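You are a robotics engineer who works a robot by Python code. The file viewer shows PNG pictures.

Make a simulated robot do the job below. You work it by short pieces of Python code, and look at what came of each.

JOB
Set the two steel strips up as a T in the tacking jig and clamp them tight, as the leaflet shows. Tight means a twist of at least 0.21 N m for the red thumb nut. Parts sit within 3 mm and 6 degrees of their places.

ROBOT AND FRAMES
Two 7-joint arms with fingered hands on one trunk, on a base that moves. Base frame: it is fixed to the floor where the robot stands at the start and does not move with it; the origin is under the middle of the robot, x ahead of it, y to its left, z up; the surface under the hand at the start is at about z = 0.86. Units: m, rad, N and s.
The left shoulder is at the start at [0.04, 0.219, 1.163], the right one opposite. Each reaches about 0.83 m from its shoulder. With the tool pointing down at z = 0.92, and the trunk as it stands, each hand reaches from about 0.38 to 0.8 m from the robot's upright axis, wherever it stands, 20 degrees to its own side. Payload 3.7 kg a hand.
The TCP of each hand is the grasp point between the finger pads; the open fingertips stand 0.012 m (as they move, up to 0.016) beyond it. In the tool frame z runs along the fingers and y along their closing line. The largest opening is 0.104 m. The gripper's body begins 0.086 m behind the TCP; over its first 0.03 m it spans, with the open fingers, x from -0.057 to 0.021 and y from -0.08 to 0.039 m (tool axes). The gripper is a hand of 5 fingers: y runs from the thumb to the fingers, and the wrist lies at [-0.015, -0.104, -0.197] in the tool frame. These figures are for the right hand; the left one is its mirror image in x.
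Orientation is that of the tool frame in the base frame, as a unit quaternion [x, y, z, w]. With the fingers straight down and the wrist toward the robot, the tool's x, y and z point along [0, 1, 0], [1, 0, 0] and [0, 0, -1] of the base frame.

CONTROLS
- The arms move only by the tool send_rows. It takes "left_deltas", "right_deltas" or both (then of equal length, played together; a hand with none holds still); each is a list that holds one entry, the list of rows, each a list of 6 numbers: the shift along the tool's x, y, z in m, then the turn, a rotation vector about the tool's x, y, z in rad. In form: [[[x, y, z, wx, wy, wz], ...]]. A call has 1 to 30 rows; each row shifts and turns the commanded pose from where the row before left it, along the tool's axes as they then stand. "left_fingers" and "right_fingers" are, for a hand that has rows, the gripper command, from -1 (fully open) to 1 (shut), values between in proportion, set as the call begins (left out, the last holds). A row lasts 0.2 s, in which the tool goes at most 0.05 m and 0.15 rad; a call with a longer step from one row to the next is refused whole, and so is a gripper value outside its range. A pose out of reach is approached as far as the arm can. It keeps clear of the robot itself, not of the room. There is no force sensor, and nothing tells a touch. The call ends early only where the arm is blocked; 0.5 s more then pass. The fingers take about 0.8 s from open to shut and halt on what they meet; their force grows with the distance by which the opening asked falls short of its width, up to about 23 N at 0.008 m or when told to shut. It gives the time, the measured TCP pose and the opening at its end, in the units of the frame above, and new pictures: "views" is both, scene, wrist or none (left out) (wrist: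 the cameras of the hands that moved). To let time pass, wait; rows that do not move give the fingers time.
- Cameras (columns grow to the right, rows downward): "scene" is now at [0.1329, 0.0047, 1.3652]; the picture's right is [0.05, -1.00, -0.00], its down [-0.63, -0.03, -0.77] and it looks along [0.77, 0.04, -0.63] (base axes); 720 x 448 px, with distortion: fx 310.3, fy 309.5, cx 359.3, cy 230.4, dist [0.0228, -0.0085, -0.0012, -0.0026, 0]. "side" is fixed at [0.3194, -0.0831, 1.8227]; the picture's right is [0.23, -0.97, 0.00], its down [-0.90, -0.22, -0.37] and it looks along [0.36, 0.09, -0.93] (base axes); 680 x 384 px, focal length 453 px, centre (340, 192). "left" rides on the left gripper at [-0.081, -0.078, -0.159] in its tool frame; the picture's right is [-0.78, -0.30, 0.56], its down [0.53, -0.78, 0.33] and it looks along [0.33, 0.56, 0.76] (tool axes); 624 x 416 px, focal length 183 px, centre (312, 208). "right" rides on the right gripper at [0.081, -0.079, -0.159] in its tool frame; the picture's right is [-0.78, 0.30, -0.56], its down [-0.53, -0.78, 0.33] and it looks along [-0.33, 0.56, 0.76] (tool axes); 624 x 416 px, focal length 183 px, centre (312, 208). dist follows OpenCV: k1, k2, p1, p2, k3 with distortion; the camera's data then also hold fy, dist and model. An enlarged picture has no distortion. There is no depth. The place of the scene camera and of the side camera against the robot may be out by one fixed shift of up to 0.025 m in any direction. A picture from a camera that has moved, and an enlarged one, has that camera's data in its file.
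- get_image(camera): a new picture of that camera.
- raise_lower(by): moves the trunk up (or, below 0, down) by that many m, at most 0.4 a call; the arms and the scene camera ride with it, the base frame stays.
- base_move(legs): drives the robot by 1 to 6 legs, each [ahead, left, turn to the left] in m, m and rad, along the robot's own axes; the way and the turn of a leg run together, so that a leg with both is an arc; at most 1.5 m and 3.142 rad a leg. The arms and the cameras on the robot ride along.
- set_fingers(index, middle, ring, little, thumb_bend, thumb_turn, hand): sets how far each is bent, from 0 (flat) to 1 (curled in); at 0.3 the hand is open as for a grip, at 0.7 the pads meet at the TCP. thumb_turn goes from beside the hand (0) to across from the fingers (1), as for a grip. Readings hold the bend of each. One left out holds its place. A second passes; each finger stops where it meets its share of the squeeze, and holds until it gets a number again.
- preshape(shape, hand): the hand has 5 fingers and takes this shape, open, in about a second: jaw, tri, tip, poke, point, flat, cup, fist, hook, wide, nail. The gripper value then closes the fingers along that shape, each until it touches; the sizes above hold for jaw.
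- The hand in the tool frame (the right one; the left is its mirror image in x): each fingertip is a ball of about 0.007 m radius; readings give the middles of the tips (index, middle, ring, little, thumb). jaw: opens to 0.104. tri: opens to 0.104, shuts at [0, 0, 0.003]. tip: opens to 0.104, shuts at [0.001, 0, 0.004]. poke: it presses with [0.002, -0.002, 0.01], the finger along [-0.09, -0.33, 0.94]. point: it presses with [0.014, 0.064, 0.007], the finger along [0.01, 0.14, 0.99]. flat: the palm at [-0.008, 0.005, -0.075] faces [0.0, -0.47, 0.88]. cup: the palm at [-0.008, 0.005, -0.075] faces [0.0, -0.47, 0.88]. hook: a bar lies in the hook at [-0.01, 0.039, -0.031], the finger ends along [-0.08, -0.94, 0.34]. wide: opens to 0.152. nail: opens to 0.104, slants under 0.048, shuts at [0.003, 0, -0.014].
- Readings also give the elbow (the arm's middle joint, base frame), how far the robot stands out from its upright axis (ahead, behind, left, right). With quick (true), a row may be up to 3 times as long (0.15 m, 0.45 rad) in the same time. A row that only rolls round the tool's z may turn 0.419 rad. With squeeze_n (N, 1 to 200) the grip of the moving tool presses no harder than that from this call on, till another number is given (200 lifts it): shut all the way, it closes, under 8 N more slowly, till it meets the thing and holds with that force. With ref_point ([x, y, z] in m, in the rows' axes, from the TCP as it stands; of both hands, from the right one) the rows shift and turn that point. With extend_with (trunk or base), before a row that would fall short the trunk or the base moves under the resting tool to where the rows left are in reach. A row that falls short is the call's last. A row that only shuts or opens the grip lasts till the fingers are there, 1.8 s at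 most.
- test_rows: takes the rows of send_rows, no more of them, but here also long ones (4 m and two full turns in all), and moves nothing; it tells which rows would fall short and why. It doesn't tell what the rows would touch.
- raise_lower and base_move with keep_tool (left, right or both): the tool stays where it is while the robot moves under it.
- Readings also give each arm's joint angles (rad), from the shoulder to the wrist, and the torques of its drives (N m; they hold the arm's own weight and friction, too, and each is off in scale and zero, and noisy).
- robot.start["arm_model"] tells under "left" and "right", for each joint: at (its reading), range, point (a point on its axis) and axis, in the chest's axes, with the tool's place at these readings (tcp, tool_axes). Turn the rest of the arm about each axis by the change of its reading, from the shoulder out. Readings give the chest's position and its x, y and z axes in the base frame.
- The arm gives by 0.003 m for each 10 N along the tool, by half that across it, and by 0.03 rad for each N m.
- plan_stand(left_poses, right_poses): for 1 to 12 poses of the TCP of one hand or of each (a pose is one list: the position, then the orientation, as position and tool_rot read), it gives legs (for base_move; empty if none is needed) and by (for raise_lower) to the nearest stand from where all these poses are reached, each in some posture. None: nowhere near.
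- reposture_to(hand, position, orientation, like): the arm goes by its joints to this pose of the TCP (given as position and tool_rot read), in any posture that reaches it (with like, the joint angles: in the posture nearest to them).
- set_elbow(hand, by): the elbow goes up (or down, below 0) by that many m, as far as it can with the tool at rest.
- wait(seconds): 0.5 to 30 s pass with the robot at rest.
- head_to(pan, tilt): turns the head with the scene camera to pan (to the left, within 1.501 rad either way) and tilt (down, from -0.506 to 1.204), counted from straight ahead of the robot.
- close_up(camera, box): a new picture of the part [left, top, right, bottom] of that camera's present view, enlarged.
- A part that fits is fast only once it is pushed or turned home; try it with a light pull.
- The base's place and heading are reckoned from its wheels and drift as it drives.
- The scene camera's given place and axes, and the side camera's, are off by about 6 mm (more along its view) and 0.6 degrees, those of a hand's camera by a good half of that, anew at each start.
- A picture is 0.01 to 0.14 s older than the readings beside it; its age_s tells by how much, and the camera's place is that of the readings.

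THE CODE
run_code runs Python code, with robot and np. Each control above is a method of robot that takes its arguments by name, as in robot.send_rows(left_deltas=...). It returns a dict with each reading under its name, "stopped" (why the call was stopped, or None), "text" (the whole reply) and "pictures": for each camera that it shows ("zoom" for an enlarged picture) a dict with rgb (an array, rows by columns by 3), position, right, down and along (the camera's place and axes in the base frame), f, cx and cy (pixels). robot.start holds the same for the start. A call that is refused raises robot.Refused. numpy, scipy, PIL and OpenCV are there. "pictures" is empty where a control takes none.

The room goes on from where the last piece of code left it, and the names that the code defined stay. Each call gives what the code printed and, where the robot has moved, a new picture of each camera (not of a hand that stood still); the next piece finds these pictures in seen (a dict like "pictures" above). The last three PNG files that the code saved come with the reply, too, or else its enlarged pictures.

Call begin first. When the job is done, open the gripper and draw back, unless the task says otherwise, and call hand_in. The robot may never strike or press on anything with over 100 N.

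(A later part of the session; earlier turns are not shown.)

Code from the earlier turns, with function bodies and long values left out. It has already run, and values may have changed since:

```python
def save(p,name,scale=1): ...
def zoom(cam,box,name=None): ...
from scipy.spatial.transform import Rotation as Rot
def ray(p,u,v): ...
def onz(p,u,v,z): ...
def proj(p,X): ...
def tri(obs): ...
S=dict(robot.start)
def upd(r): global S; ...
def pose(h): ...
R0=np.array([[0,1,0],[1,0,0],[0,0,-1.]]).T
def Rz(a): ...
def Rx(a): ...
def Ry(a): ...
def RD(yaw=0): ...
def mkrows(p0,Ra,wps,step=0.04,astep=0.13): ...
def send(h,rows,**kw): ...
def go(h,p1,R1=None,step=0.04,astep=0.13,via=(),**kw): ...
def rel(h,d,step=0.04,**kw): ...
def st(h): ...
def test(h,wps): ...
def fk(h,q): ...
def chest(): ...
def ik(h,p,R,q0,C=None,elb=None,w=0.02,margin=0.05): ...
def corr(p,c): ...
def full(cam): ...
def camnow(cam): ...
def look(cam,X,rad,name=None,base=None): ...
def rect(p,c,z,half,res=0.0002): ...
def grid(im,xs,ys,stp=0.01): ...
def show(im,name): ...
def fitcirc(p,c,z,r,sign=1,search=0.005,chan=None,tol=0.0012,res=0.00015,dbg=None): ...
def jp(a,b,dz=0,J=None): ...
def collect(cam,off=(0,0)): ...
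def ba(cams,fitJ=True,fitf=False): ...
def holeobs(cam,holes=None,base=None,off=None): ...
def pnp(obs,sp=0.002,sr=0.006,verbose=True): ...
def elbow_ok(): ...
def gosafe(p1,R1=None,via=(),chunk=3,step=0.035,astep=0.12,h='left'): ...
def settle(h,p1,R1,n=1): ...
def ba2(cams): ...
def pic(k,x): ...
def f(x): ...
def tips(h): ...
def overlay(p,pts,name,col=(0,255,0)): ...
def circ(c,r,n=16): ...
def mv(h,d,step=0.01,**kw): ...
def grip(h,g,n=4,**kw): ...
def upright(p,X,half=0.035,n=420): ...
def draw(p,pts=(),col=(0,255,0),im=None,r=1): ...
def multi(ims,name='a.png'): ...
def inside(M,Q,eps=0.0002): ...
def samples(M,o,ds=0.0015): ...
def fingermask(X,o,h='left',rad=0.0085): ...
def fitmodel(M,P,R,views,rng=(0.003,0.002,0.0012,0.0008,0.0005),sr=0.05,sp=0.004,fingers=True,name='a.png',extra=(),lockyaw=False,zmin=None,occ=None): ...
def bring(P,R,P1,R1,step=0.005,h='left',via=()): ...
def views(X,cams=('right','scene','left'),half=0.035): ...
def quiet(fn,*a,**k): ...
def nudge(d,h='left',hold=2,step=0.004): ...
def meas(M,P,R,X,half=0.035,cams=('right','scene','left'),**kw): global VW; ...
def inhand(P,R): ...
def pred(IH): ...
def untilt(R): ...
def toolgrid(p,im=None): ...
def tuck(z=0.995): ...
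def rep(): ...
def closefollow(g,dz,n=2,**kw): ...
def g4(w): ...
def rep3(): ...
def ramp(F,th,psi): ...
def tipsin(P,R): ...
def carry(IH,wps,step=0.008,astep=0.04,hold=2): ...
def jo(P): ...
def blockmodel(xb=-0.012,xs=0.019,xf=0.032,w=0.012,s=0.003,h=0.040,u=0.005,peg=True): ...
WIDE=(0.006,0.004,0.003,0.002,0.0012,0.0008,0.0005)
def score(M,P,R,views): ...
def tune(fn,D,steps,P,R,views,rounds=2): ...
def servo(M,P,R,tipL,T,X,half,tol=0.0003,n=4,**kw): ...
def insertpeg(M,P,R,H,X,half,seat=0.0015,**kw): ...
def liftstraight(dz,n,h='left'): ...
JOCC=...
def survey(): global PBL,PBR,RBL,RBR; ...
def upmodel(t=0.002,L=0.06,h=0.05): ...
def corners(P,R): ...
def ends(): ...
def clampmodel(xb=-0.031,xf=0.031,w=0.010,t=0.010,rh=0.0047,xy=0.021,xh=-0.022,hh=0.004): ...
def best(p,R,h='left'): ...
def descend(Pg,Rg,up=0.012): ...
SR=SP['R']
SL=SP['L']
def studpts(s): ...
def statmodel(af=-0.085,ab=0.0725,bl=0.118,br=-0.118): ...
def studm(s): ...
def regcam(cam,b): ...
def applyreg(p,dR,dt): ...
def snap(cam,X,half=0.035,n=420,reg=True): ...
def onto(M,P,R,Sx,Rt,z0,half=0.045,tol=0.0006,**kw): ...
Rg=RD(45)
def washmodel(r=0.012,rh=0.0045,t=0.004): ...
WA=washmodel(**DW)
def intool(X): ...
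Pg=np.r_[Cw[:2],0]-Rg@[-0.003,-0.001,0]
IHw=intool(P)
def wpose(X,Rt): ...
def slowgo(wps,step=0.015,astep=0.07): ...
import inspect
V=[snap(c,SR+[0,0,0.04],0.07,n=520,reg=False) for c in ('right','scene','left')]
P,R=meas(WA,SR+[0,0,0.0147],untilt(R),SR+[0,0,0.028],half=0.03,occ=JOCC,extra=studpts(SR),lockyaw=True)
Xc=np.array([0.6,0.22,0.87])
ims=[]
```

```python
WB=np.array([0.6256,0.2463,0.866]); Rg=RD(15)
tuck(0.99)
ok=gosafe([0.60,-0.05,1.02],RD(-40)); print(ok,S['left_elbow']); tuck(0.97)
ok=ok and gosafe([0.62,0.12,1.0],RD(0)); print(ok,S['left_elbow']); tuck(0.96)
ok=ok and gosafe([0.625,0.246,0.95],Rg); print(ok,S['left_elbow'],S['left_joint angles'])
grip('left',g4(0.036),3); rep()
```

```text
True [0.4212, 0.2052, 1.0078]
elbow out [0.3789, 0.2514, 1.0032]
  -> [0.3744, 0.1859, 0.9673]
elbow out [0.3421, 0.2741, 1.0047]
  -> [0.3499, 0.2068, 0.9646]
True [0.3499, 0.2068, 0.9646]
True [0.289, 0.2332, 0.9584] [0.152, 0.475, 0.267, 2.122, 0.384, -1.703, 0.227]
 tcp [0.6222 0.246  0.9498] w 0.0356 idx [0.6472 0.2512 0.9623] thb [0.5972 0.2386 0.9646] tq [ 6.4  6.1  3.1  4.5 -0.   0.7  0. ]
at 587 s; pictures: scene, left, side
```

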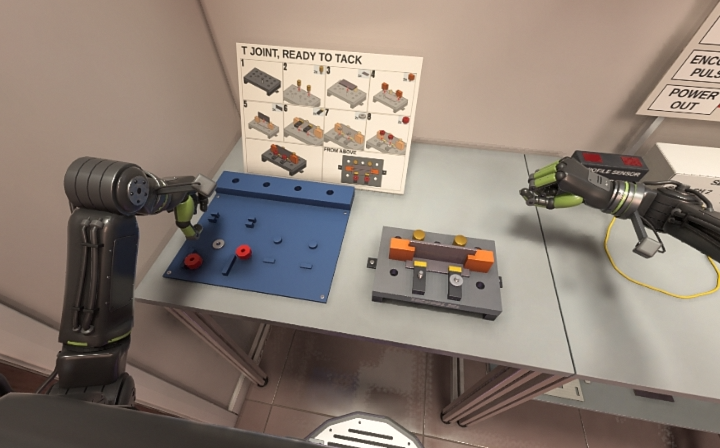

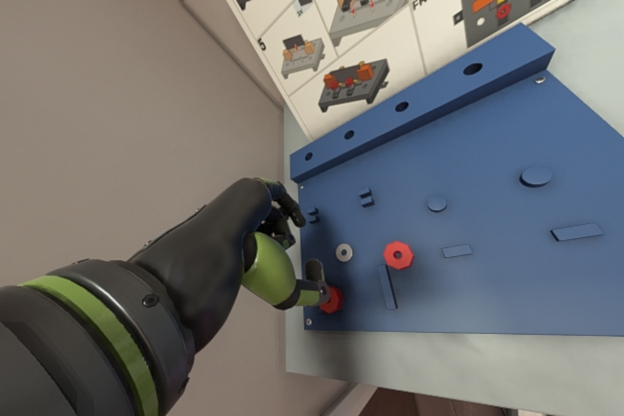

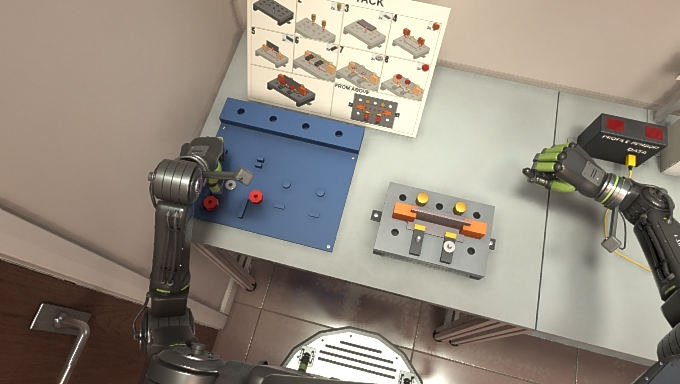

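```python
vs=[snap(c,WB,0.03,reg=False) for c in ('scene','side','left')]
Pw,Rw=fitmodel(WA,WB,np.eye(3),vs,rng=WIDE,lockyaw=True,sr=0.005,name='a.png')
NA=np.array([0.6066,0.1772,0.877]); NB=np.array([0.568,0.272,0.877])
vA=[snap(c,NA,0.03,reg=False) for c in ('scene','side','left','right')]
multi([v['rgb'] for v in vA],'b.png')
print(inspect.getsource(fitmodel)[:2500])
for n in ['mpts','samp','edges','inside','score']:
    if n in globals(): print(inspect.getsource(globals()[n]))
```

```text
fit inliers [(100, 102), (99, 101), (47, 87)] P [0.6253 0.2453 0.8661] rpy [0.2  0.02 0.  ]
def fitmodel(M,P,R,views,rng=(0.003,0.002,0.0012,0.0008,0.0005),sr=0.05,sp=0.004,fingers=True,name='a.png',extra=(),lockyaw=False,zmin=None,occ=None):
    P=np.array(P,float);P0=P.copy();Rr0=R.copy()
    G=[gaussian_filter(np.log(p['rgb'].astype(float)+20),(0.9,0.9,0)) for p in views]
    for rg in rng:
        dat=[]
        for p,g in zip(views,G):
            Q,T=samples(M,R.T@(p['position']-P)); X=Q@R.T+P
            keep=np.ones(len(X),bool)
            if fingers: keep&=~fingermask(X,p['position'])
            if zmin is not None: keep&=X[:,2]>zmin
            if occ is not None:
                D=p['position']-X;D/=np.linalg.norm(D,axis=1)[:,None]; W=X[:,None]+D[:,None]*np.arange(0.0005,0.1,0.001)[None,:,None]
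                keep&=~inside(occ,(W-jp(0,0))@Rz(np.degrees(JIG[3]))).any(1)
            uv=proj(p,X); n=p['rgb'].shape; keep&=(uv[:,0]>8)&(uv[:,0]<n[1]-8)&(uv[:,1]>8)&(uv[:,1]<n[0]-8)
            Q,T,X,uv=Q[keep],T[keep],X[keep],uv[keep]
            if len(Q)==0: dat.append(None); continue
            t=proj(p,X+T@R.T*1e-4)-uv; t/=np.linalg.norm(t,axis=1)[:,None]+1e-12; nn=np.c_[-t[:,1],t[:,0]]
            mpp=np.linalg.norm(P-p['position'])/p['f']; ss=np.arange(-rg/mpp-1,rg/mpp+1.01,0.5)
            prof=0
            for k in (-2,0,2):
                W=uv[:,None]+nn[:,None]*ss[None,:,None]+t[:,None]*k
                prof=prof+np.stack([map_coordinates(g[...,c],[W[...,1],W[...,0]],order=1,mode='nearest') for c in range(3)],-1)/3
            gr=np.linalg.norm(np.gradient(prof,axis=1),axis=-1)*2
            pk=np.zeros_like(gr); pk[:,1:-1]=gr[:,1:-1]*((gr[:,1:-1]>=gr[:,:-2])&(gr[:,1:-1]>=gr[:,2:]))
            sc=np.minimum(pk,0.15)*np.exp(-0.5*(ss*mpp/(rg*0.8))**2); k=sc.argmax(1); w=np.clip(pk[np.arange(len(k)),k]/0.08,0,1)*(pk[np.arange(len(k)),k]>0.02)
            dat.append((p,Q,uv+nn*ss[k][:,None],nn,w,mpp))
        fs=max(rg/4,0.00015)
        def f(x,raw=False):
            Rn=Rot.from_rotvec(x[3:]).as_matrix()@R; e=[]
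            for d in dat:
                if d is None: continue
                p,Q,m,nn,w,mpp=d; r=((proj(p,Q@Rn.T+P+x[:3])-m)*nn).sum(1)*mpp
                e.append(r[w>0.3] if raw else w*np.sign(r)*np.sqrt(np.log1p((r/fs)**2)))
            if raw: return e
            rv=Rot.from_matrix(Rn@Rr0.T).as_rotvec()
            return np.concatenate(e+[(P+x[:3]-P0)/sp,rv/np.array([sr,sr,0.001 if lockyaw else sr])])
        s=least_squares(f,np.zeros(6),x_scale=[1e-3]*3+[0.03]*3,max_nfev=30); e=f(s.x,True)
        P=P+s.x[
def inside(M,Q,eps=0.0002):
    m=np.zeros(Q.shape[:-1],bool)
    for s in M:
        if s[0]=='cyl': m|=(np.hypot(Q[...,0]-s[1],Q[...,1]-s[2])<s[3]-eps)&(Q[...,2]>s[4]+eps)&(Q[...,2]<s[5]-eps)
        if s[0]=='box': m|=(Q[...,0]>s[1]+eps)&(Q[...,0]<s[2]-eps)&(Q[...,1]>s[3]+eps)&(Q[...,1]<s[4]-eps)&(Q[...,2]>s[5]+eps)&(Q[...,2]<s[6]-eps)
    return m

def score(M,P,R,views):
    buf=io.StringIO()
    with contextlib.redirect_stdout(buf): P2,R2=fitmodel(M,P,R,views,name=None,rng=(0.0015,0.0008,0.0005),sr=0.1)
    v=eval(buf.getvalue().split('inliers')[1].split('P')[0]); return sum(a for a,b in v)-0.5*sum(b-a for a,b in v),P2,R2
at 587 s; pictures: a.png, b.png
```

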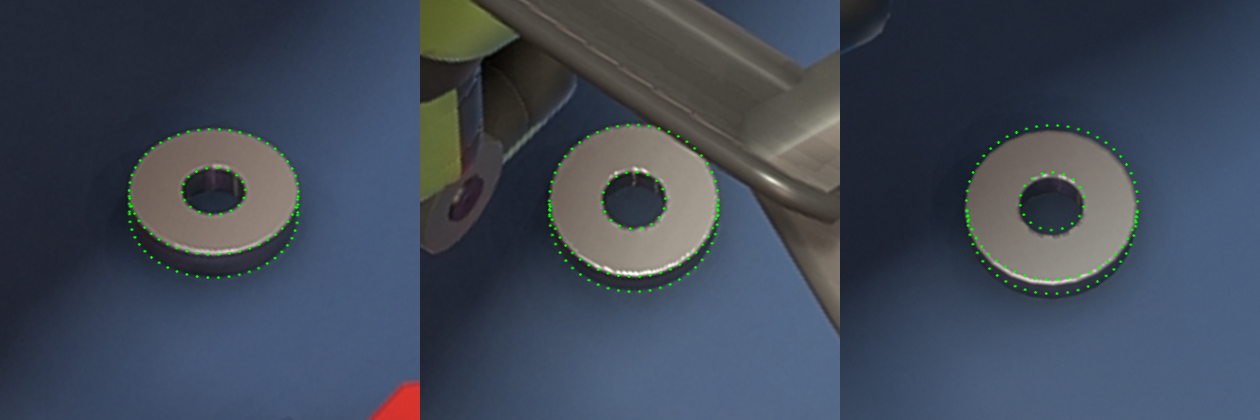

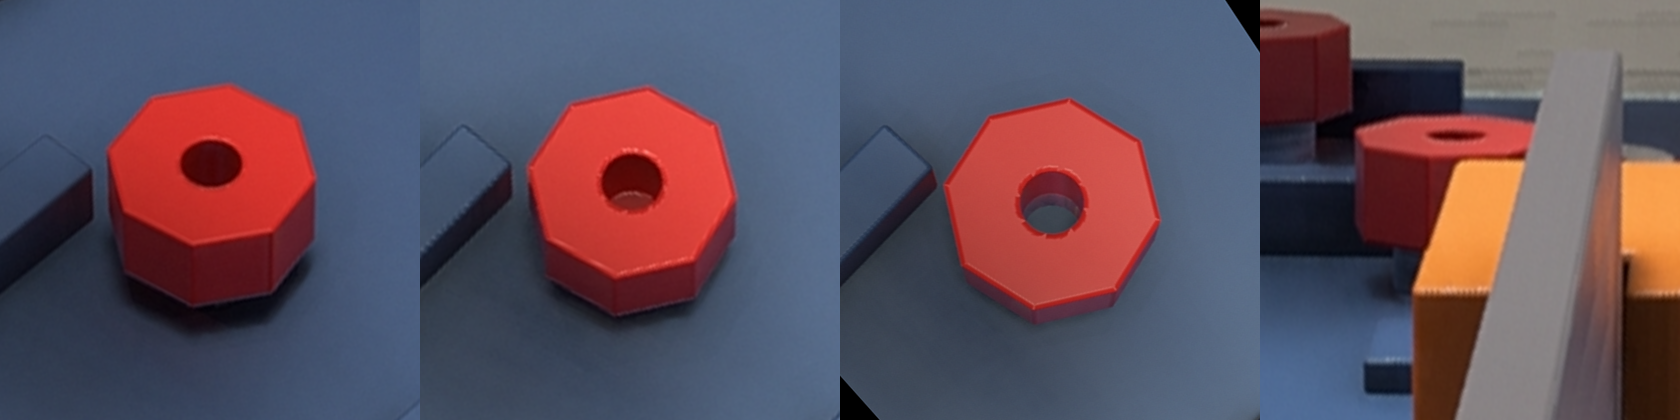

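```python
Pg=Pw-Rg@np.array([-0.003,-0.001,0]); Pg[2]=0.8585
go('left',Pg+[0,0,0.035],Rg,step=0.02); nudge([0,0,0]); nudge((Pg+[0,0,0.018]-pose('left')[0]),step=0.006); rep3(); print(tips('left'),S['left_elbow'])
V=[snap(c,WB+[0,0,0.012],0.075,n=520,reg=False) for c in ('scene','side','left')]
show(np.hstack([v['rgb'] for v in V]),'b.png')
```

```text
tcp [0.6281 0.2471 0.8767] w 0.0356 idx [0.653  0.2523 0.8893] mid [0.6223 0.2554 0.9229] thb [0.603  0.2398 0.8914] tq [5.  5.6 3.  5.7]
[[0.653  0.2523 0.8893]
 [0.6223 0.2554 0.9229]
 [0.6145 0.2703 0.9327]
 [0.6104 0.2802 0.9393]
 [0.603  0.2398 0.8914]] [0.2578, 0.2117, 0.9446]
at 591 s; pictures: scene, left, side, b.png
```

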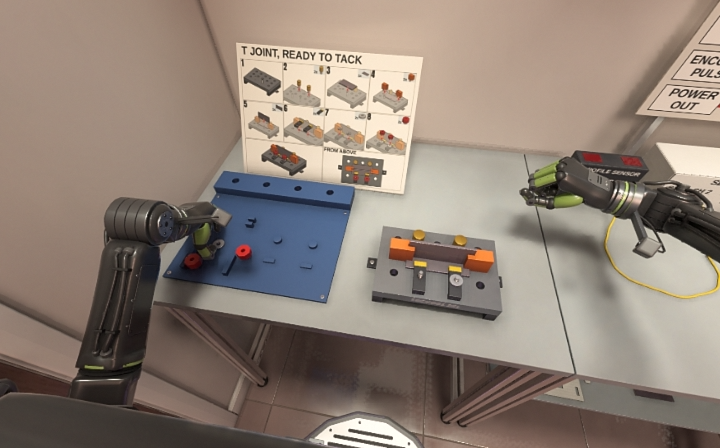

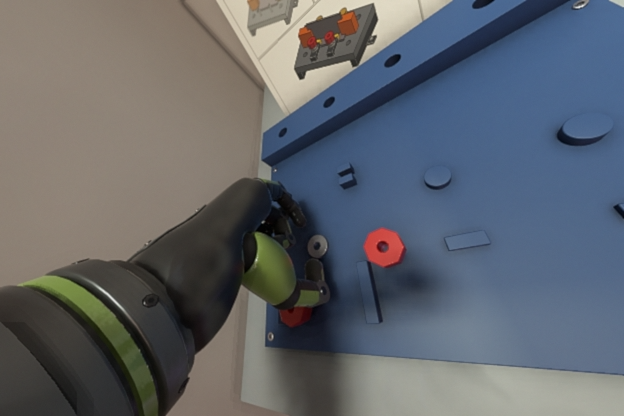

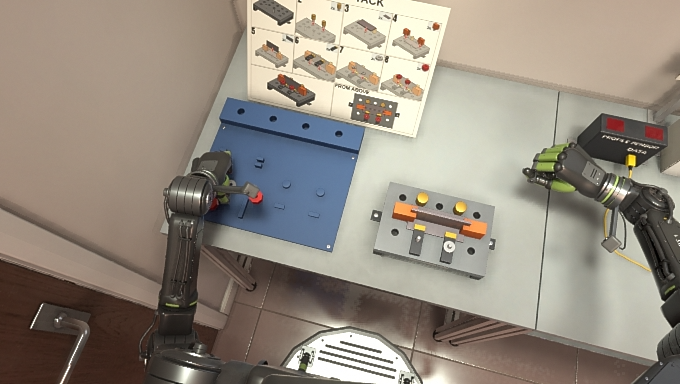

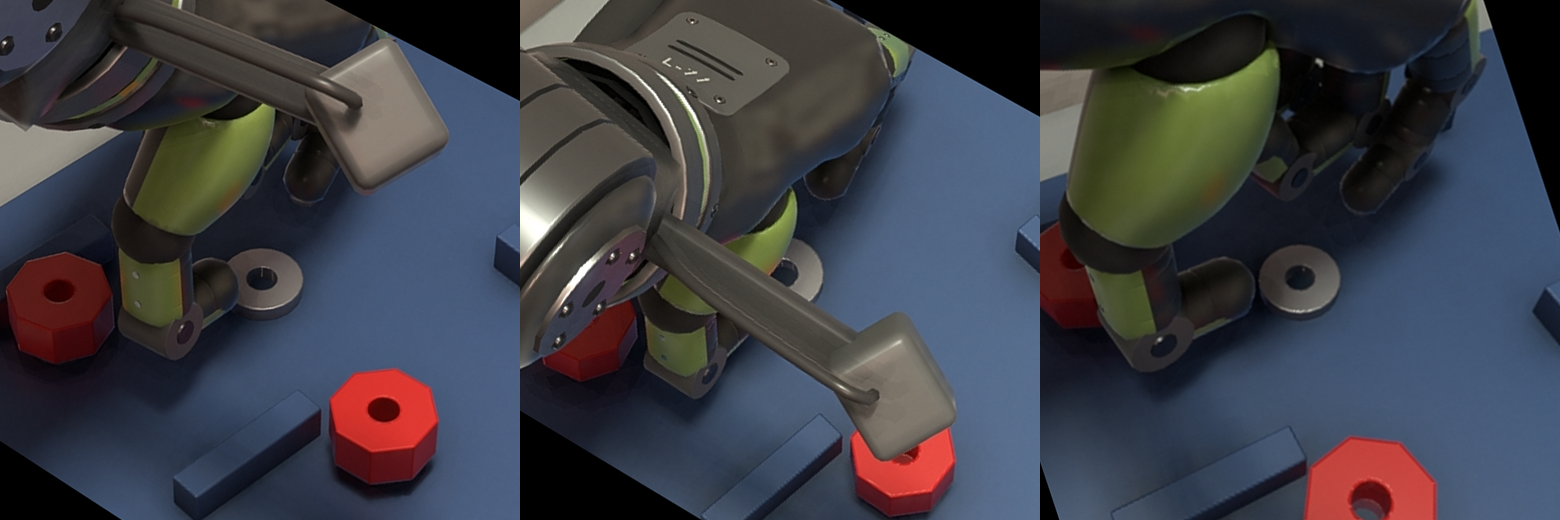

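```python
Pg=Pw-Rg@np.array([-0.002,-0.001,0]); Pg[2]=0.8585
e=Pg-pose('left')[0]; nudge([e[0],e[1],-0.008]); rep3()
e=Pg-pose('left')[0]; nudge([e[0]*0.7,e[1]*0.7,e[2]],step=0.003); rep3()
grip('left',1.0,6,squeeze_n=5); rep3()
V=[snap(c,WB+[0,0,0.005],0.04,n=520,reg=False) for c in ('scene','side','left')]
show(np.hstack([v['rgb'] for v in V]),'b.png')
```

```text
tcp [0.6249 0.2468 0.8707] w 0.0356 idx [0.6498 0.252  0.8833] mid [0.619  0.2552 0.9169] thb [0.5997 0.2396 0.8854] tq [5.  6.5 3.  5.6]
 tcp [0.6271 0.2472 0.8595] w 0.0358 idx [0.6518 0.252  0.8736] mid [0.6211 0.2556 0.9057] thb [0.6019 0.24   0.8741] tq [4.3 5.7 2.7 4.3]
 tcp [0.6258 0.2477 0.8588] w 0.0164 idx [0.641  0.249  0.8724] mid [0.6189 0.2562 0.9111] thb [0.6093 0.2408 0.8735] tq [4.6 5.5 2.2 4.4]
at 595 s; pictures: scene, left, side, b.png
```

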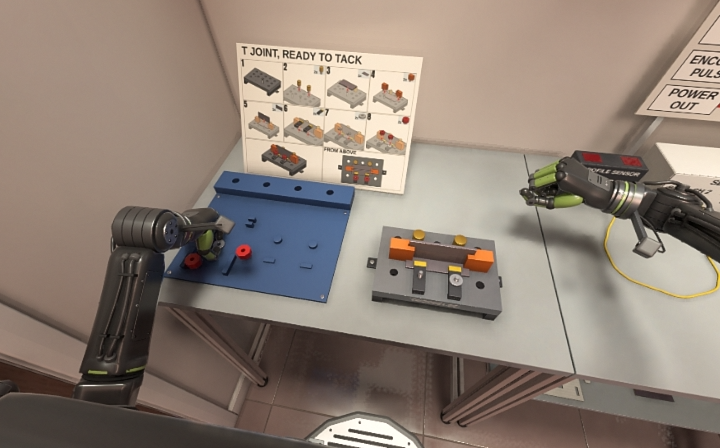

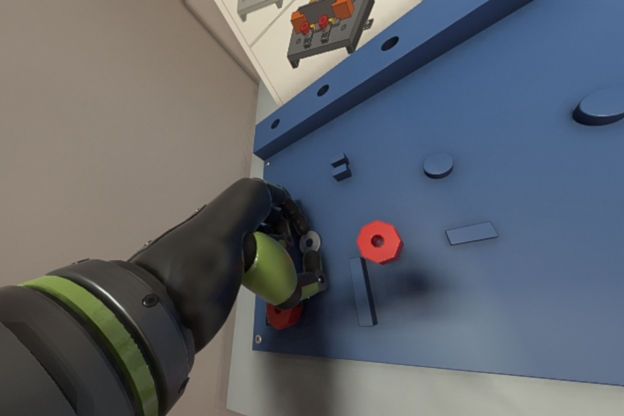

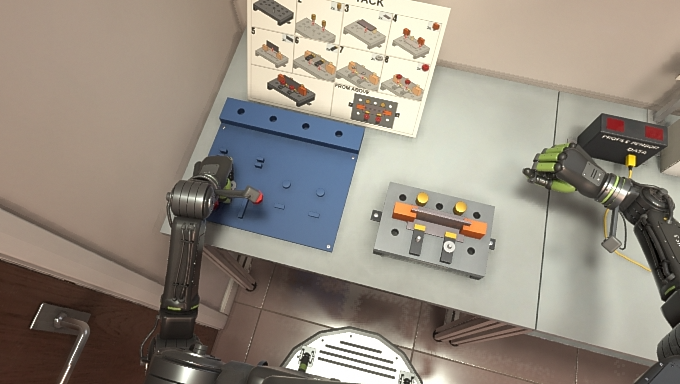

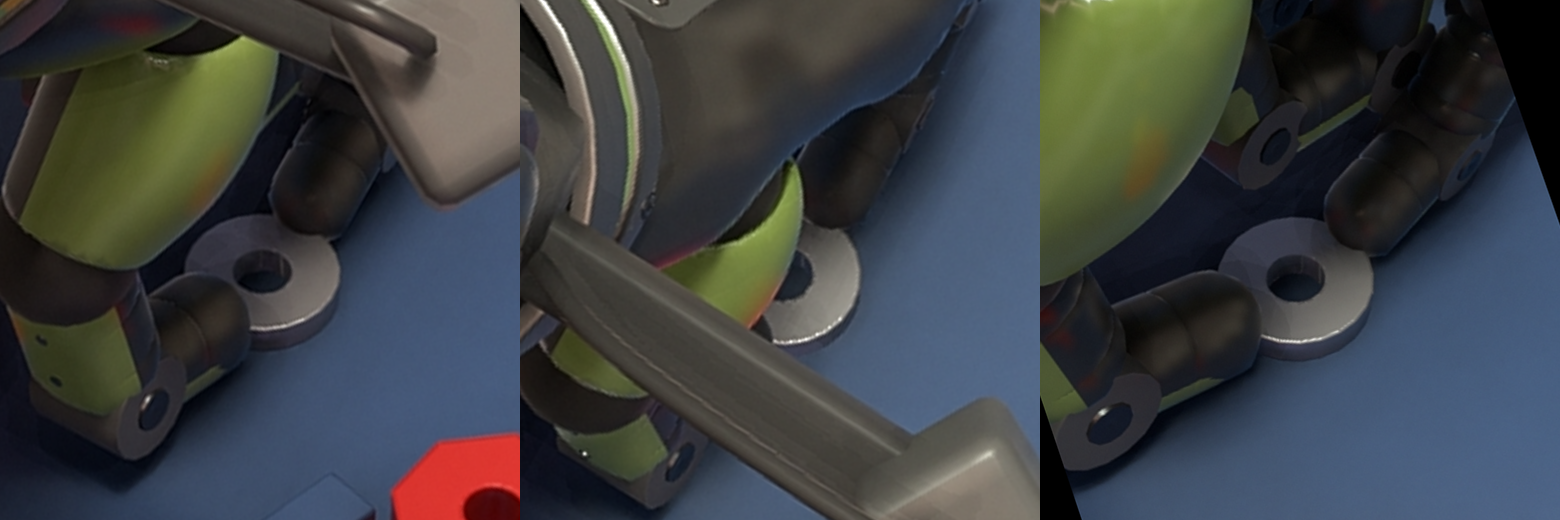

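```python
liftstraight(0.012,3)
Xw=Pw+[0,0,0.010]
vs=[snap(c,Xw,0.03,reg=False) for c in ('scene','left')]
P,R=fitmodel(WA,Xw,np.eye(3),vs,rng=WIDE,lockyaw=True,name='a.png'); print(intool(P)*1000)
```

```text
[-0.8  0.1  4.4] 0.0156
   [ 1.2 -0.2  7.2] 0.0162
   [-0.1 -1.5 11.3] 0.0162
 fit inliers [(42, 59), (63, 74)] P [0.6222 0.2413 0.8781] rpy [ 3.87 -2.01 -0.07]
[-3.864  -4.6358 -7.9694]
at 598 s; pictures: scene, left, side, a.png
```

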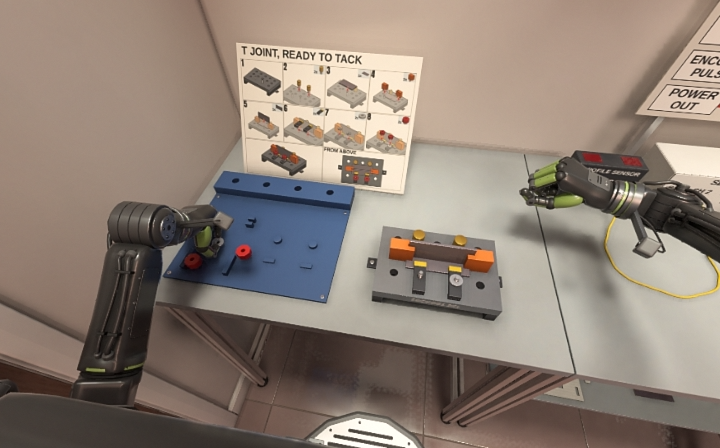

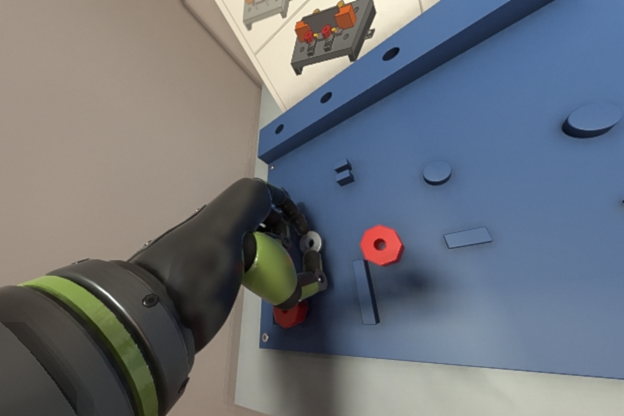

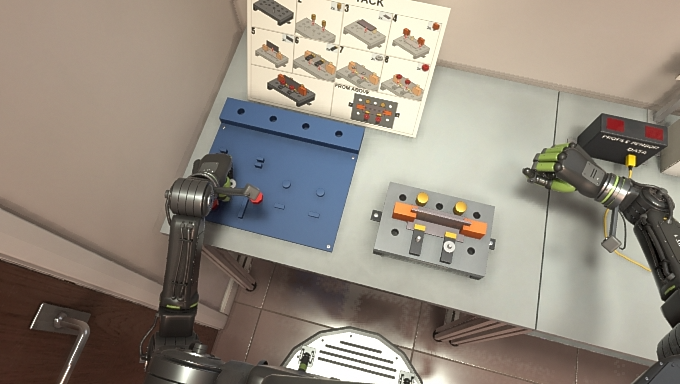

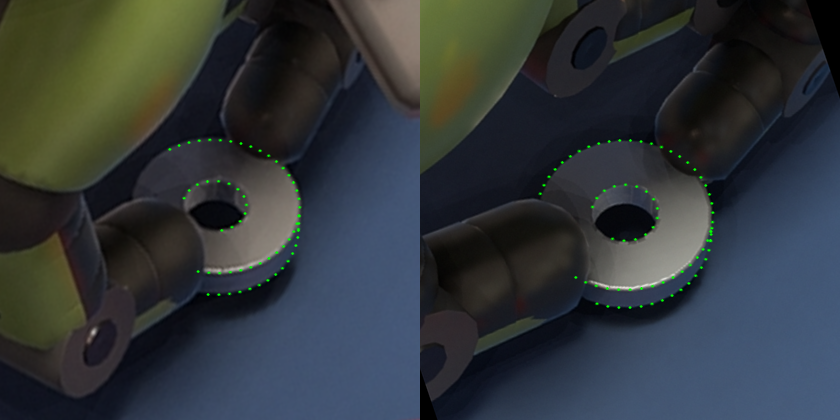

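```python
IHw=intool(P); IH=inhand(P,R)
slowgo([wpose([0.62,0.24,0.93],RD(15))],step=0.01)
print(S['left_elbow'],S['left_grip_width'])
slowgo([wpose([0.61,0.15,0.97],RD(0))]); print(S['left_elbow'],S['left_grip_width'])
slowgo([wpose([0.60,0.0,0.99],RD(-35))]); print(S['left_elbow'],S['left_grip_width'])
slowgo([wpose([0.585,-0.12,0.99],RD(-75)),wpose(SL+[0,0,0.075],RD(-95))]); print(S['left_elbow'],S['left_grip_width'],S['left_joint angles'])
slowgo([wpose(SL+[0,0,0.045],Ry(-3)@RD(-95))],step=0.008); nudge([0,0,0])
P,R=pred(IH); R=untilt(R) if False else R
P,R=meas(WA,P,R,SL+[0,0,0.038],half=0.03,rng=WIDE,occ=JOCC,extra=studpts(SL),lockyaw=True); print((P-SL)*1000,intool(P)*1000,R[:,2])
```

```text
[0.2755, 0.2299, 0.9534] 0.0162
[0.3028, 0.218, 0.9525] 0.0162
[0.3669, 0.192, 0.9676] 0.0161
[0.4722, 0.1326, 1.0309] 0.0169 [0.829, 0.204, -0.824, 1.772, 1.183, -1.562, -0.501]
 fit inliers [(34, 37), (58, 78), (62, 72)] P [ 0.5792 -0.1888  0.9453] rpy [  12.52    0.91 -110.19]
[-3.9456 -5.0942 39.9743] [-4.3347 -1.6525 -5.525 ] [-0.2089  0.0602  0.9761]
at 609 s; pictures: scene, left, side, a.png
```

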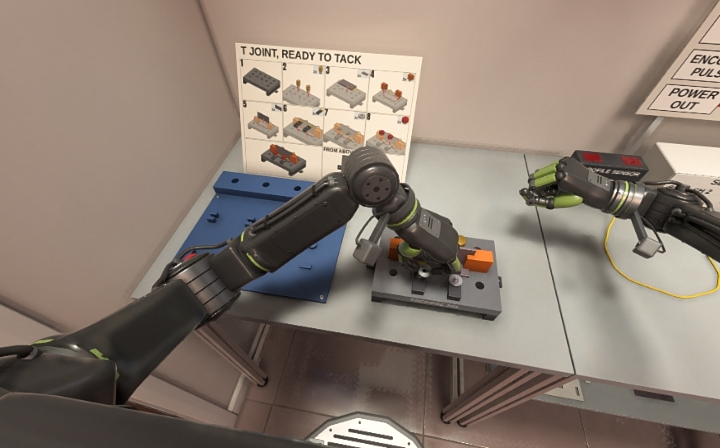

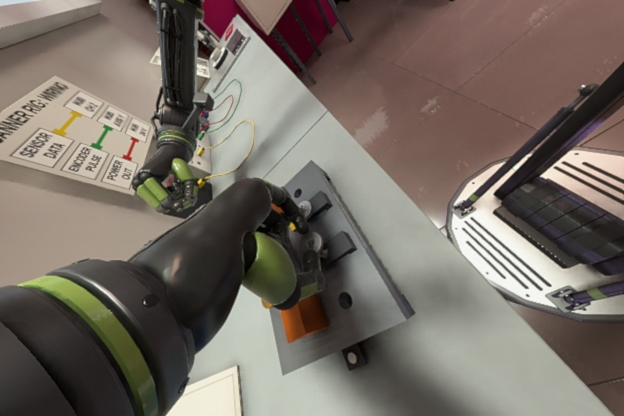

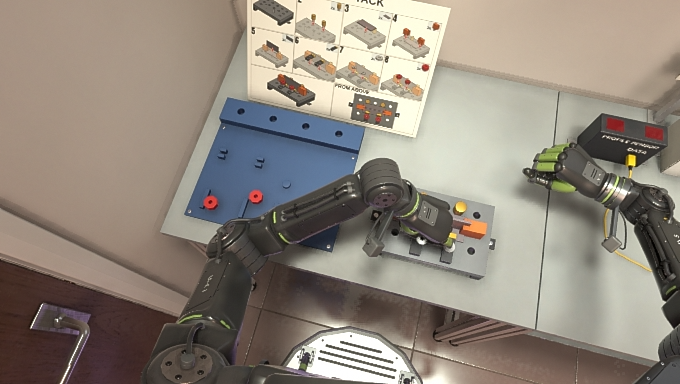

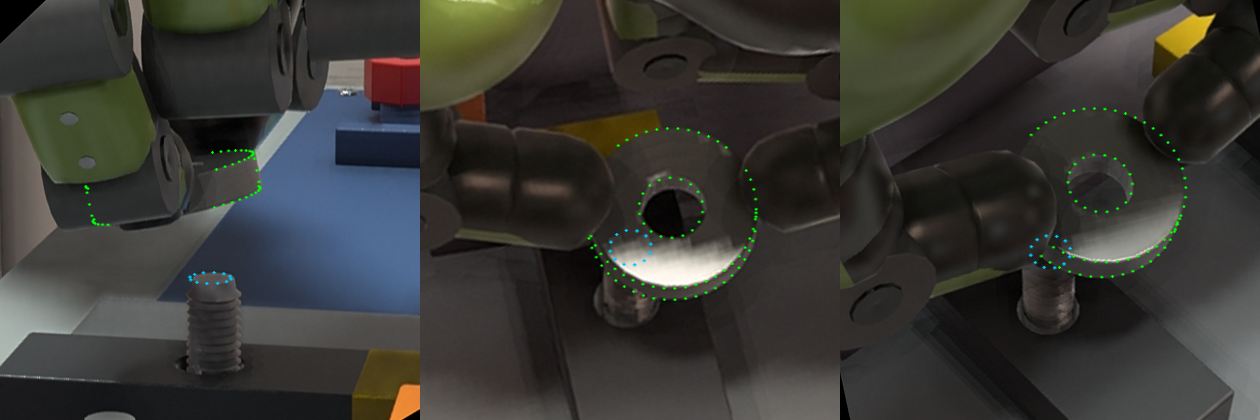

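```python
Rt=Ry(3)@Rx(3)@R
T=SL+[0.0002,0,0.0315]
bring(P,R,T,Rt,step=0.003); nudge([0,0,0])
P,R=meas(WA,T,Rt,SL+[0,0,0.028],half=0.03,rng=WIDE[1:],occ=JOCC,extra=studpts(SL),lockyaw=True); print((P-SL)*1000,R[:,2])
P,R=servo(WA,P,R,np.zeros(3),T,SL+[0,0,0.028],0.03,tol=0.0007,n=3,occ=JOCC,extra=studpts(SL),lockyaw=True); print((P-SL)*1000,R[:,2])
V=[snap(c,SL+[0,0,0.04],0.07,n=520,reg=False) for c in ('right','scene','left')]
show(np.hstack([v['rgb'] for v in V]),'b.png')
```

```text
fit inliers [(29, 36), (64, 82), (67, 77)] P [ 0.5832 -0.1837  0.9376] rpy [   9.53    2.44 -110.35]
[ 0.0688 -0.0396 32.3045] [-0.1698  0.0182  0.9853]
[ 0.0688 -0.0396 32.3045] [-0.1698  0.0182  0.9853]
at 611 s; pictures: scene, left, side, a.png, b.png
```

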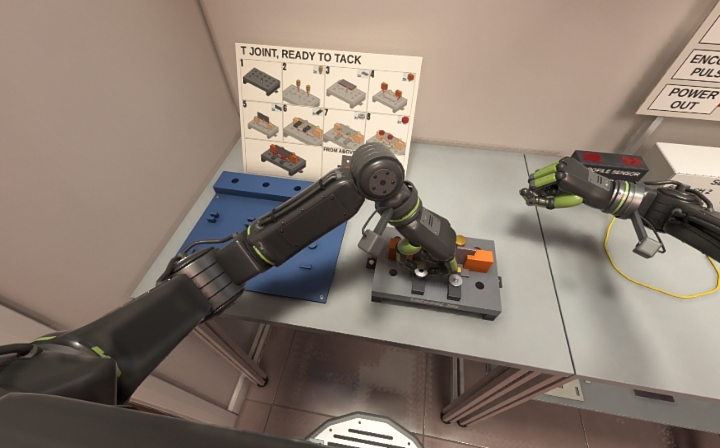

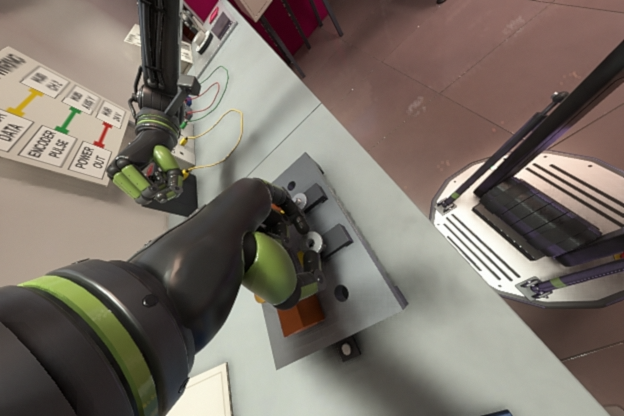

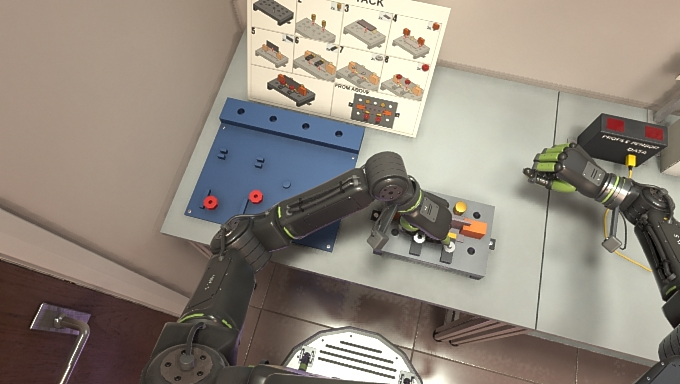

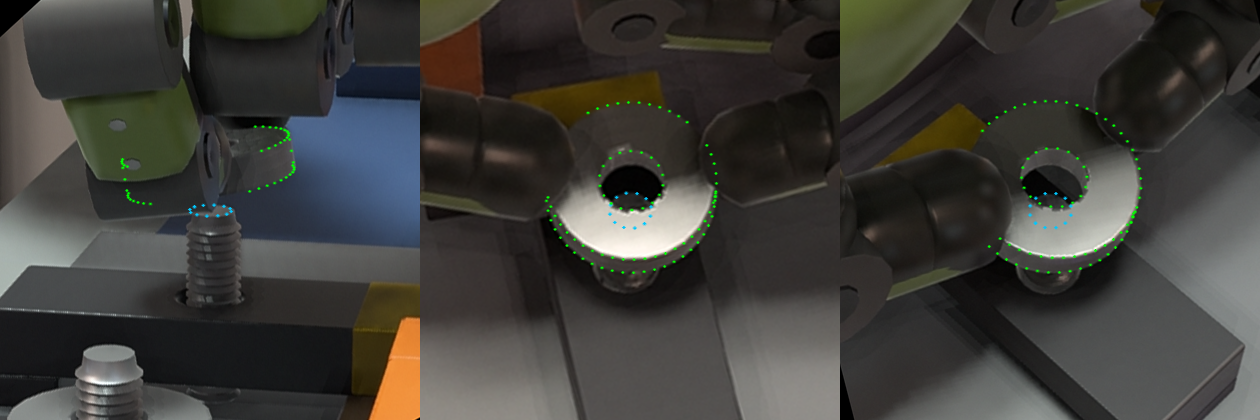

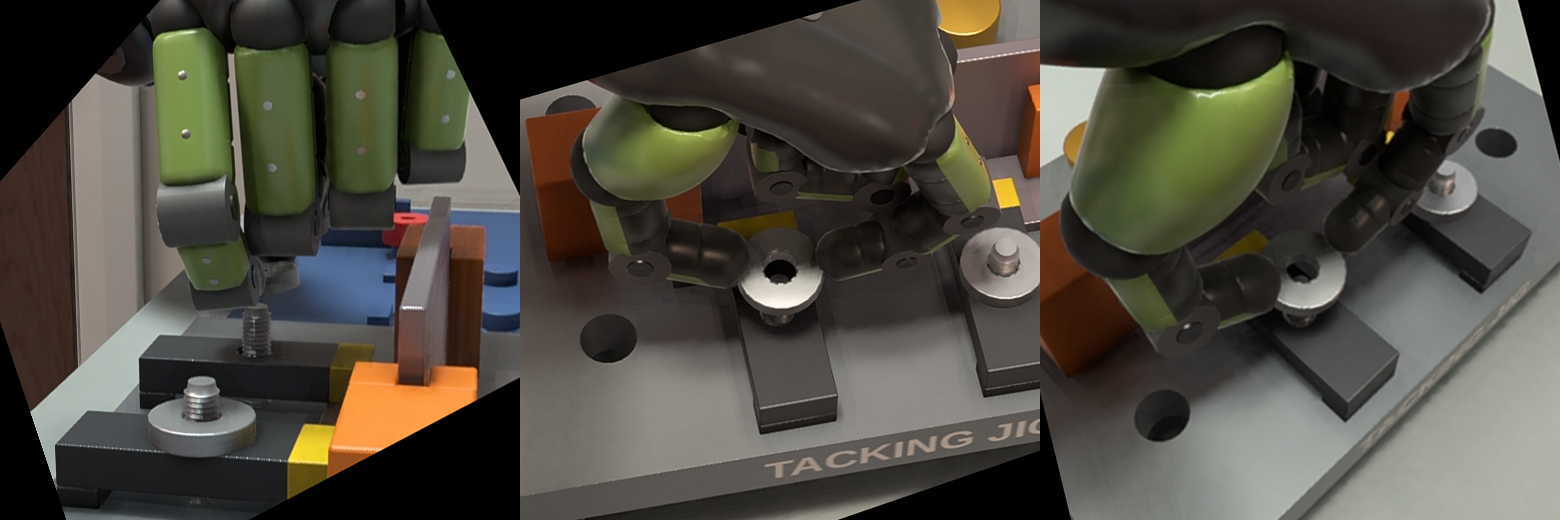

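```python
nudge([0.0002,0,-0.007],step=0.002)
P,R=meas(WA,P+[0,0,-0.007],R,SL+[0,0,0.028],half=0.03,occ=JOCC,extra=studpts(SL),lockyaw=True,rng=WIDE[2:])
print((P-SL)*1000,R[:,2], pose('left')[0],S['left_grip_width'])
```

```text
fit inliers [(30, 39), (66, 77), (63, 75)] P [ 0.583  -0.1839  0.9298] rpy [   8.65    2.27 -110.38]
[-0.1773 -0.2536 24.5385] [-0.1547  0.0157  0.9878] [ 0.5867 -0.1856  0.9249] 0.0165
at 612 s; pictures: scene, left, side, a.png
```

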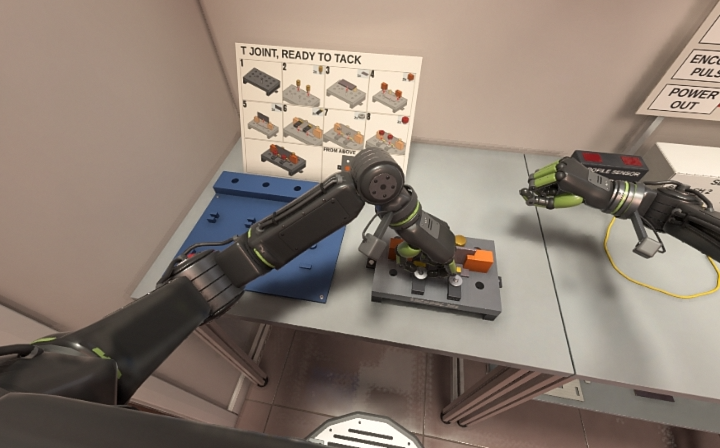

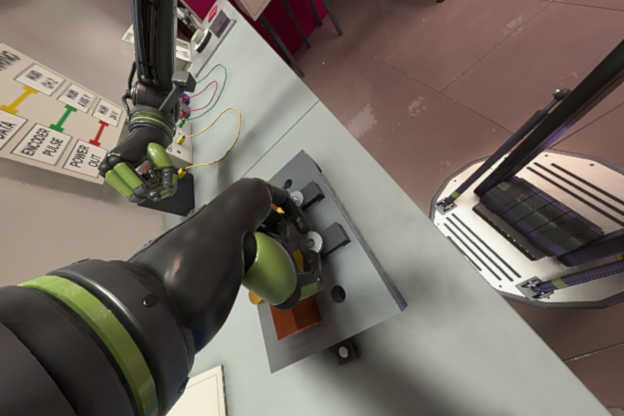

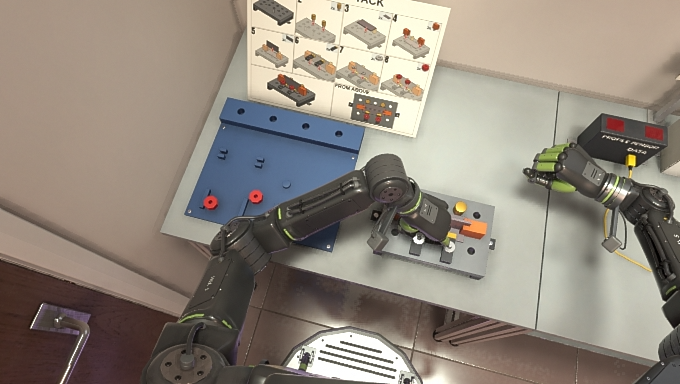

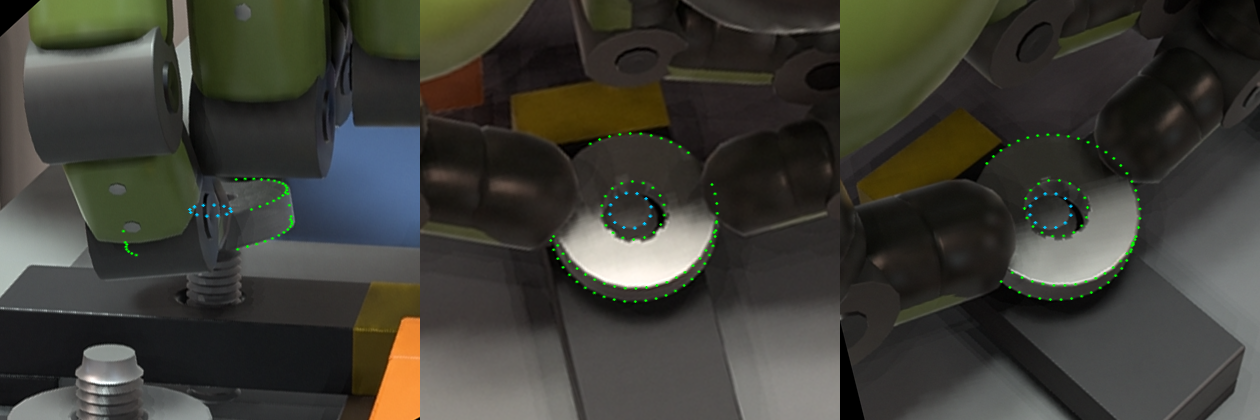

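```python
nudge([0.0003,0.0003,-0.0035],step=0.002); rep()
grip('left',g4(0.028),5); rep()
P,R=meas(WA,SL+[0,0,0.0147],untilt(R),SL+[0,0,0.028],half=0.03,occ=JOCC,extra=studpts(SL),lockyaw=True,rng=WIDE[1:])
print((P-SL)*1000,R[:,2])
```

```text
tcp [ 0.5879 -0.1842  0.9225] w 0.0165 idx [ 0.5838 -0.1993  0.9348] thb [ 0.5877 -0.1683  0.9388] tq [10.3 -2.3  4.3  4.3  0.6  0.5  0.1]
 tcp [ 0.5876 -0.1843  0.9225] w 0.0278 idx [ 0.5829 -0.2062  0.9343] thb [ 0.5872 -0.1621  0.9372] tq [10.8 -2.4  4.5  4.   0.5  0.4  0.1]
 fit inliers [(49, 52), (87, 96), (74, 80)] P [ 0.5839 -0.1832  0.9201] rpy [   0.36    0.39 -110.55]
[ 0.7447  0.4614 14.7508] [-0.0082 -0.0041  1.    ]
at 615 s; pictures: scene, left, side, a.png
```

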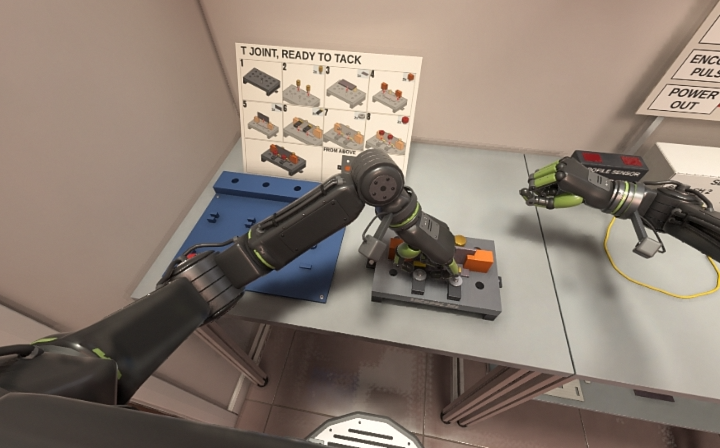

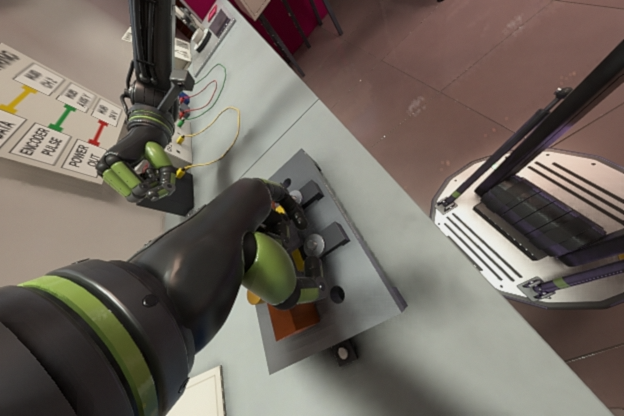

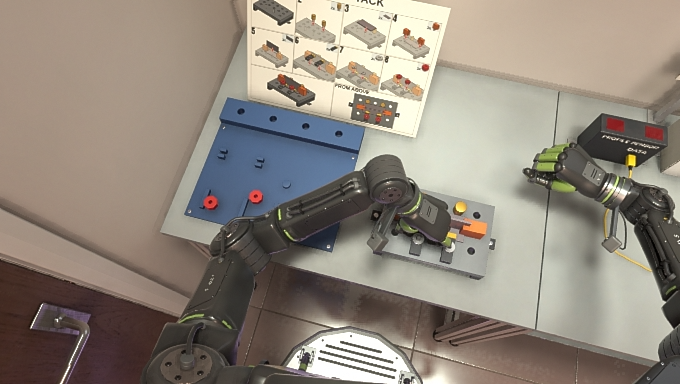

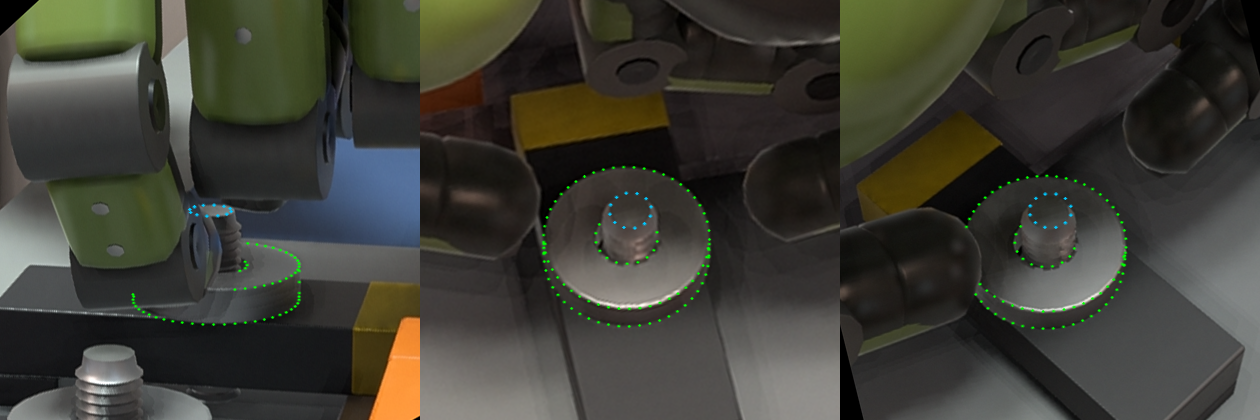

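```python
nudge([-0.002,0,0.02],step=0.007,hold=0); go('left',pose('left')[0]+[-0.01,0,0.07],step=0.025)
tuck(0.98)
ok=gosafe([0.60,-0.05,1.02],RD(-45)); print(ok,S['left_elbow']); tuck(0.96)
ok=ok and gosafe([0.60,0.10,0.98],RD(-10)); print(ok,S['left_elbow']); tuck(0.96)
ok=ok and gosafe([0.59,0.22,0.96],RD(10)); print(ok,S['left_elbow'])
z=zoom('scene',[310,110,420,178],'a.png'); z=zoom('scene',[245,135,325,185],'b.png'); z=zoom('side',[335,85,410,135],'c.png')
```

```text
True [0.4216, 0.1982, 1.0086]
elbow out [0.3168, 0.2713, 0.9927]
  -> [0.3256, 0.2021, 0.95]
True [0.3256, 0.2021, 0.95]
True [0.2679, 0.2379, 0.9565]
at 628 s; pictures: scene, left, side, a.png, b.png, c.png
```

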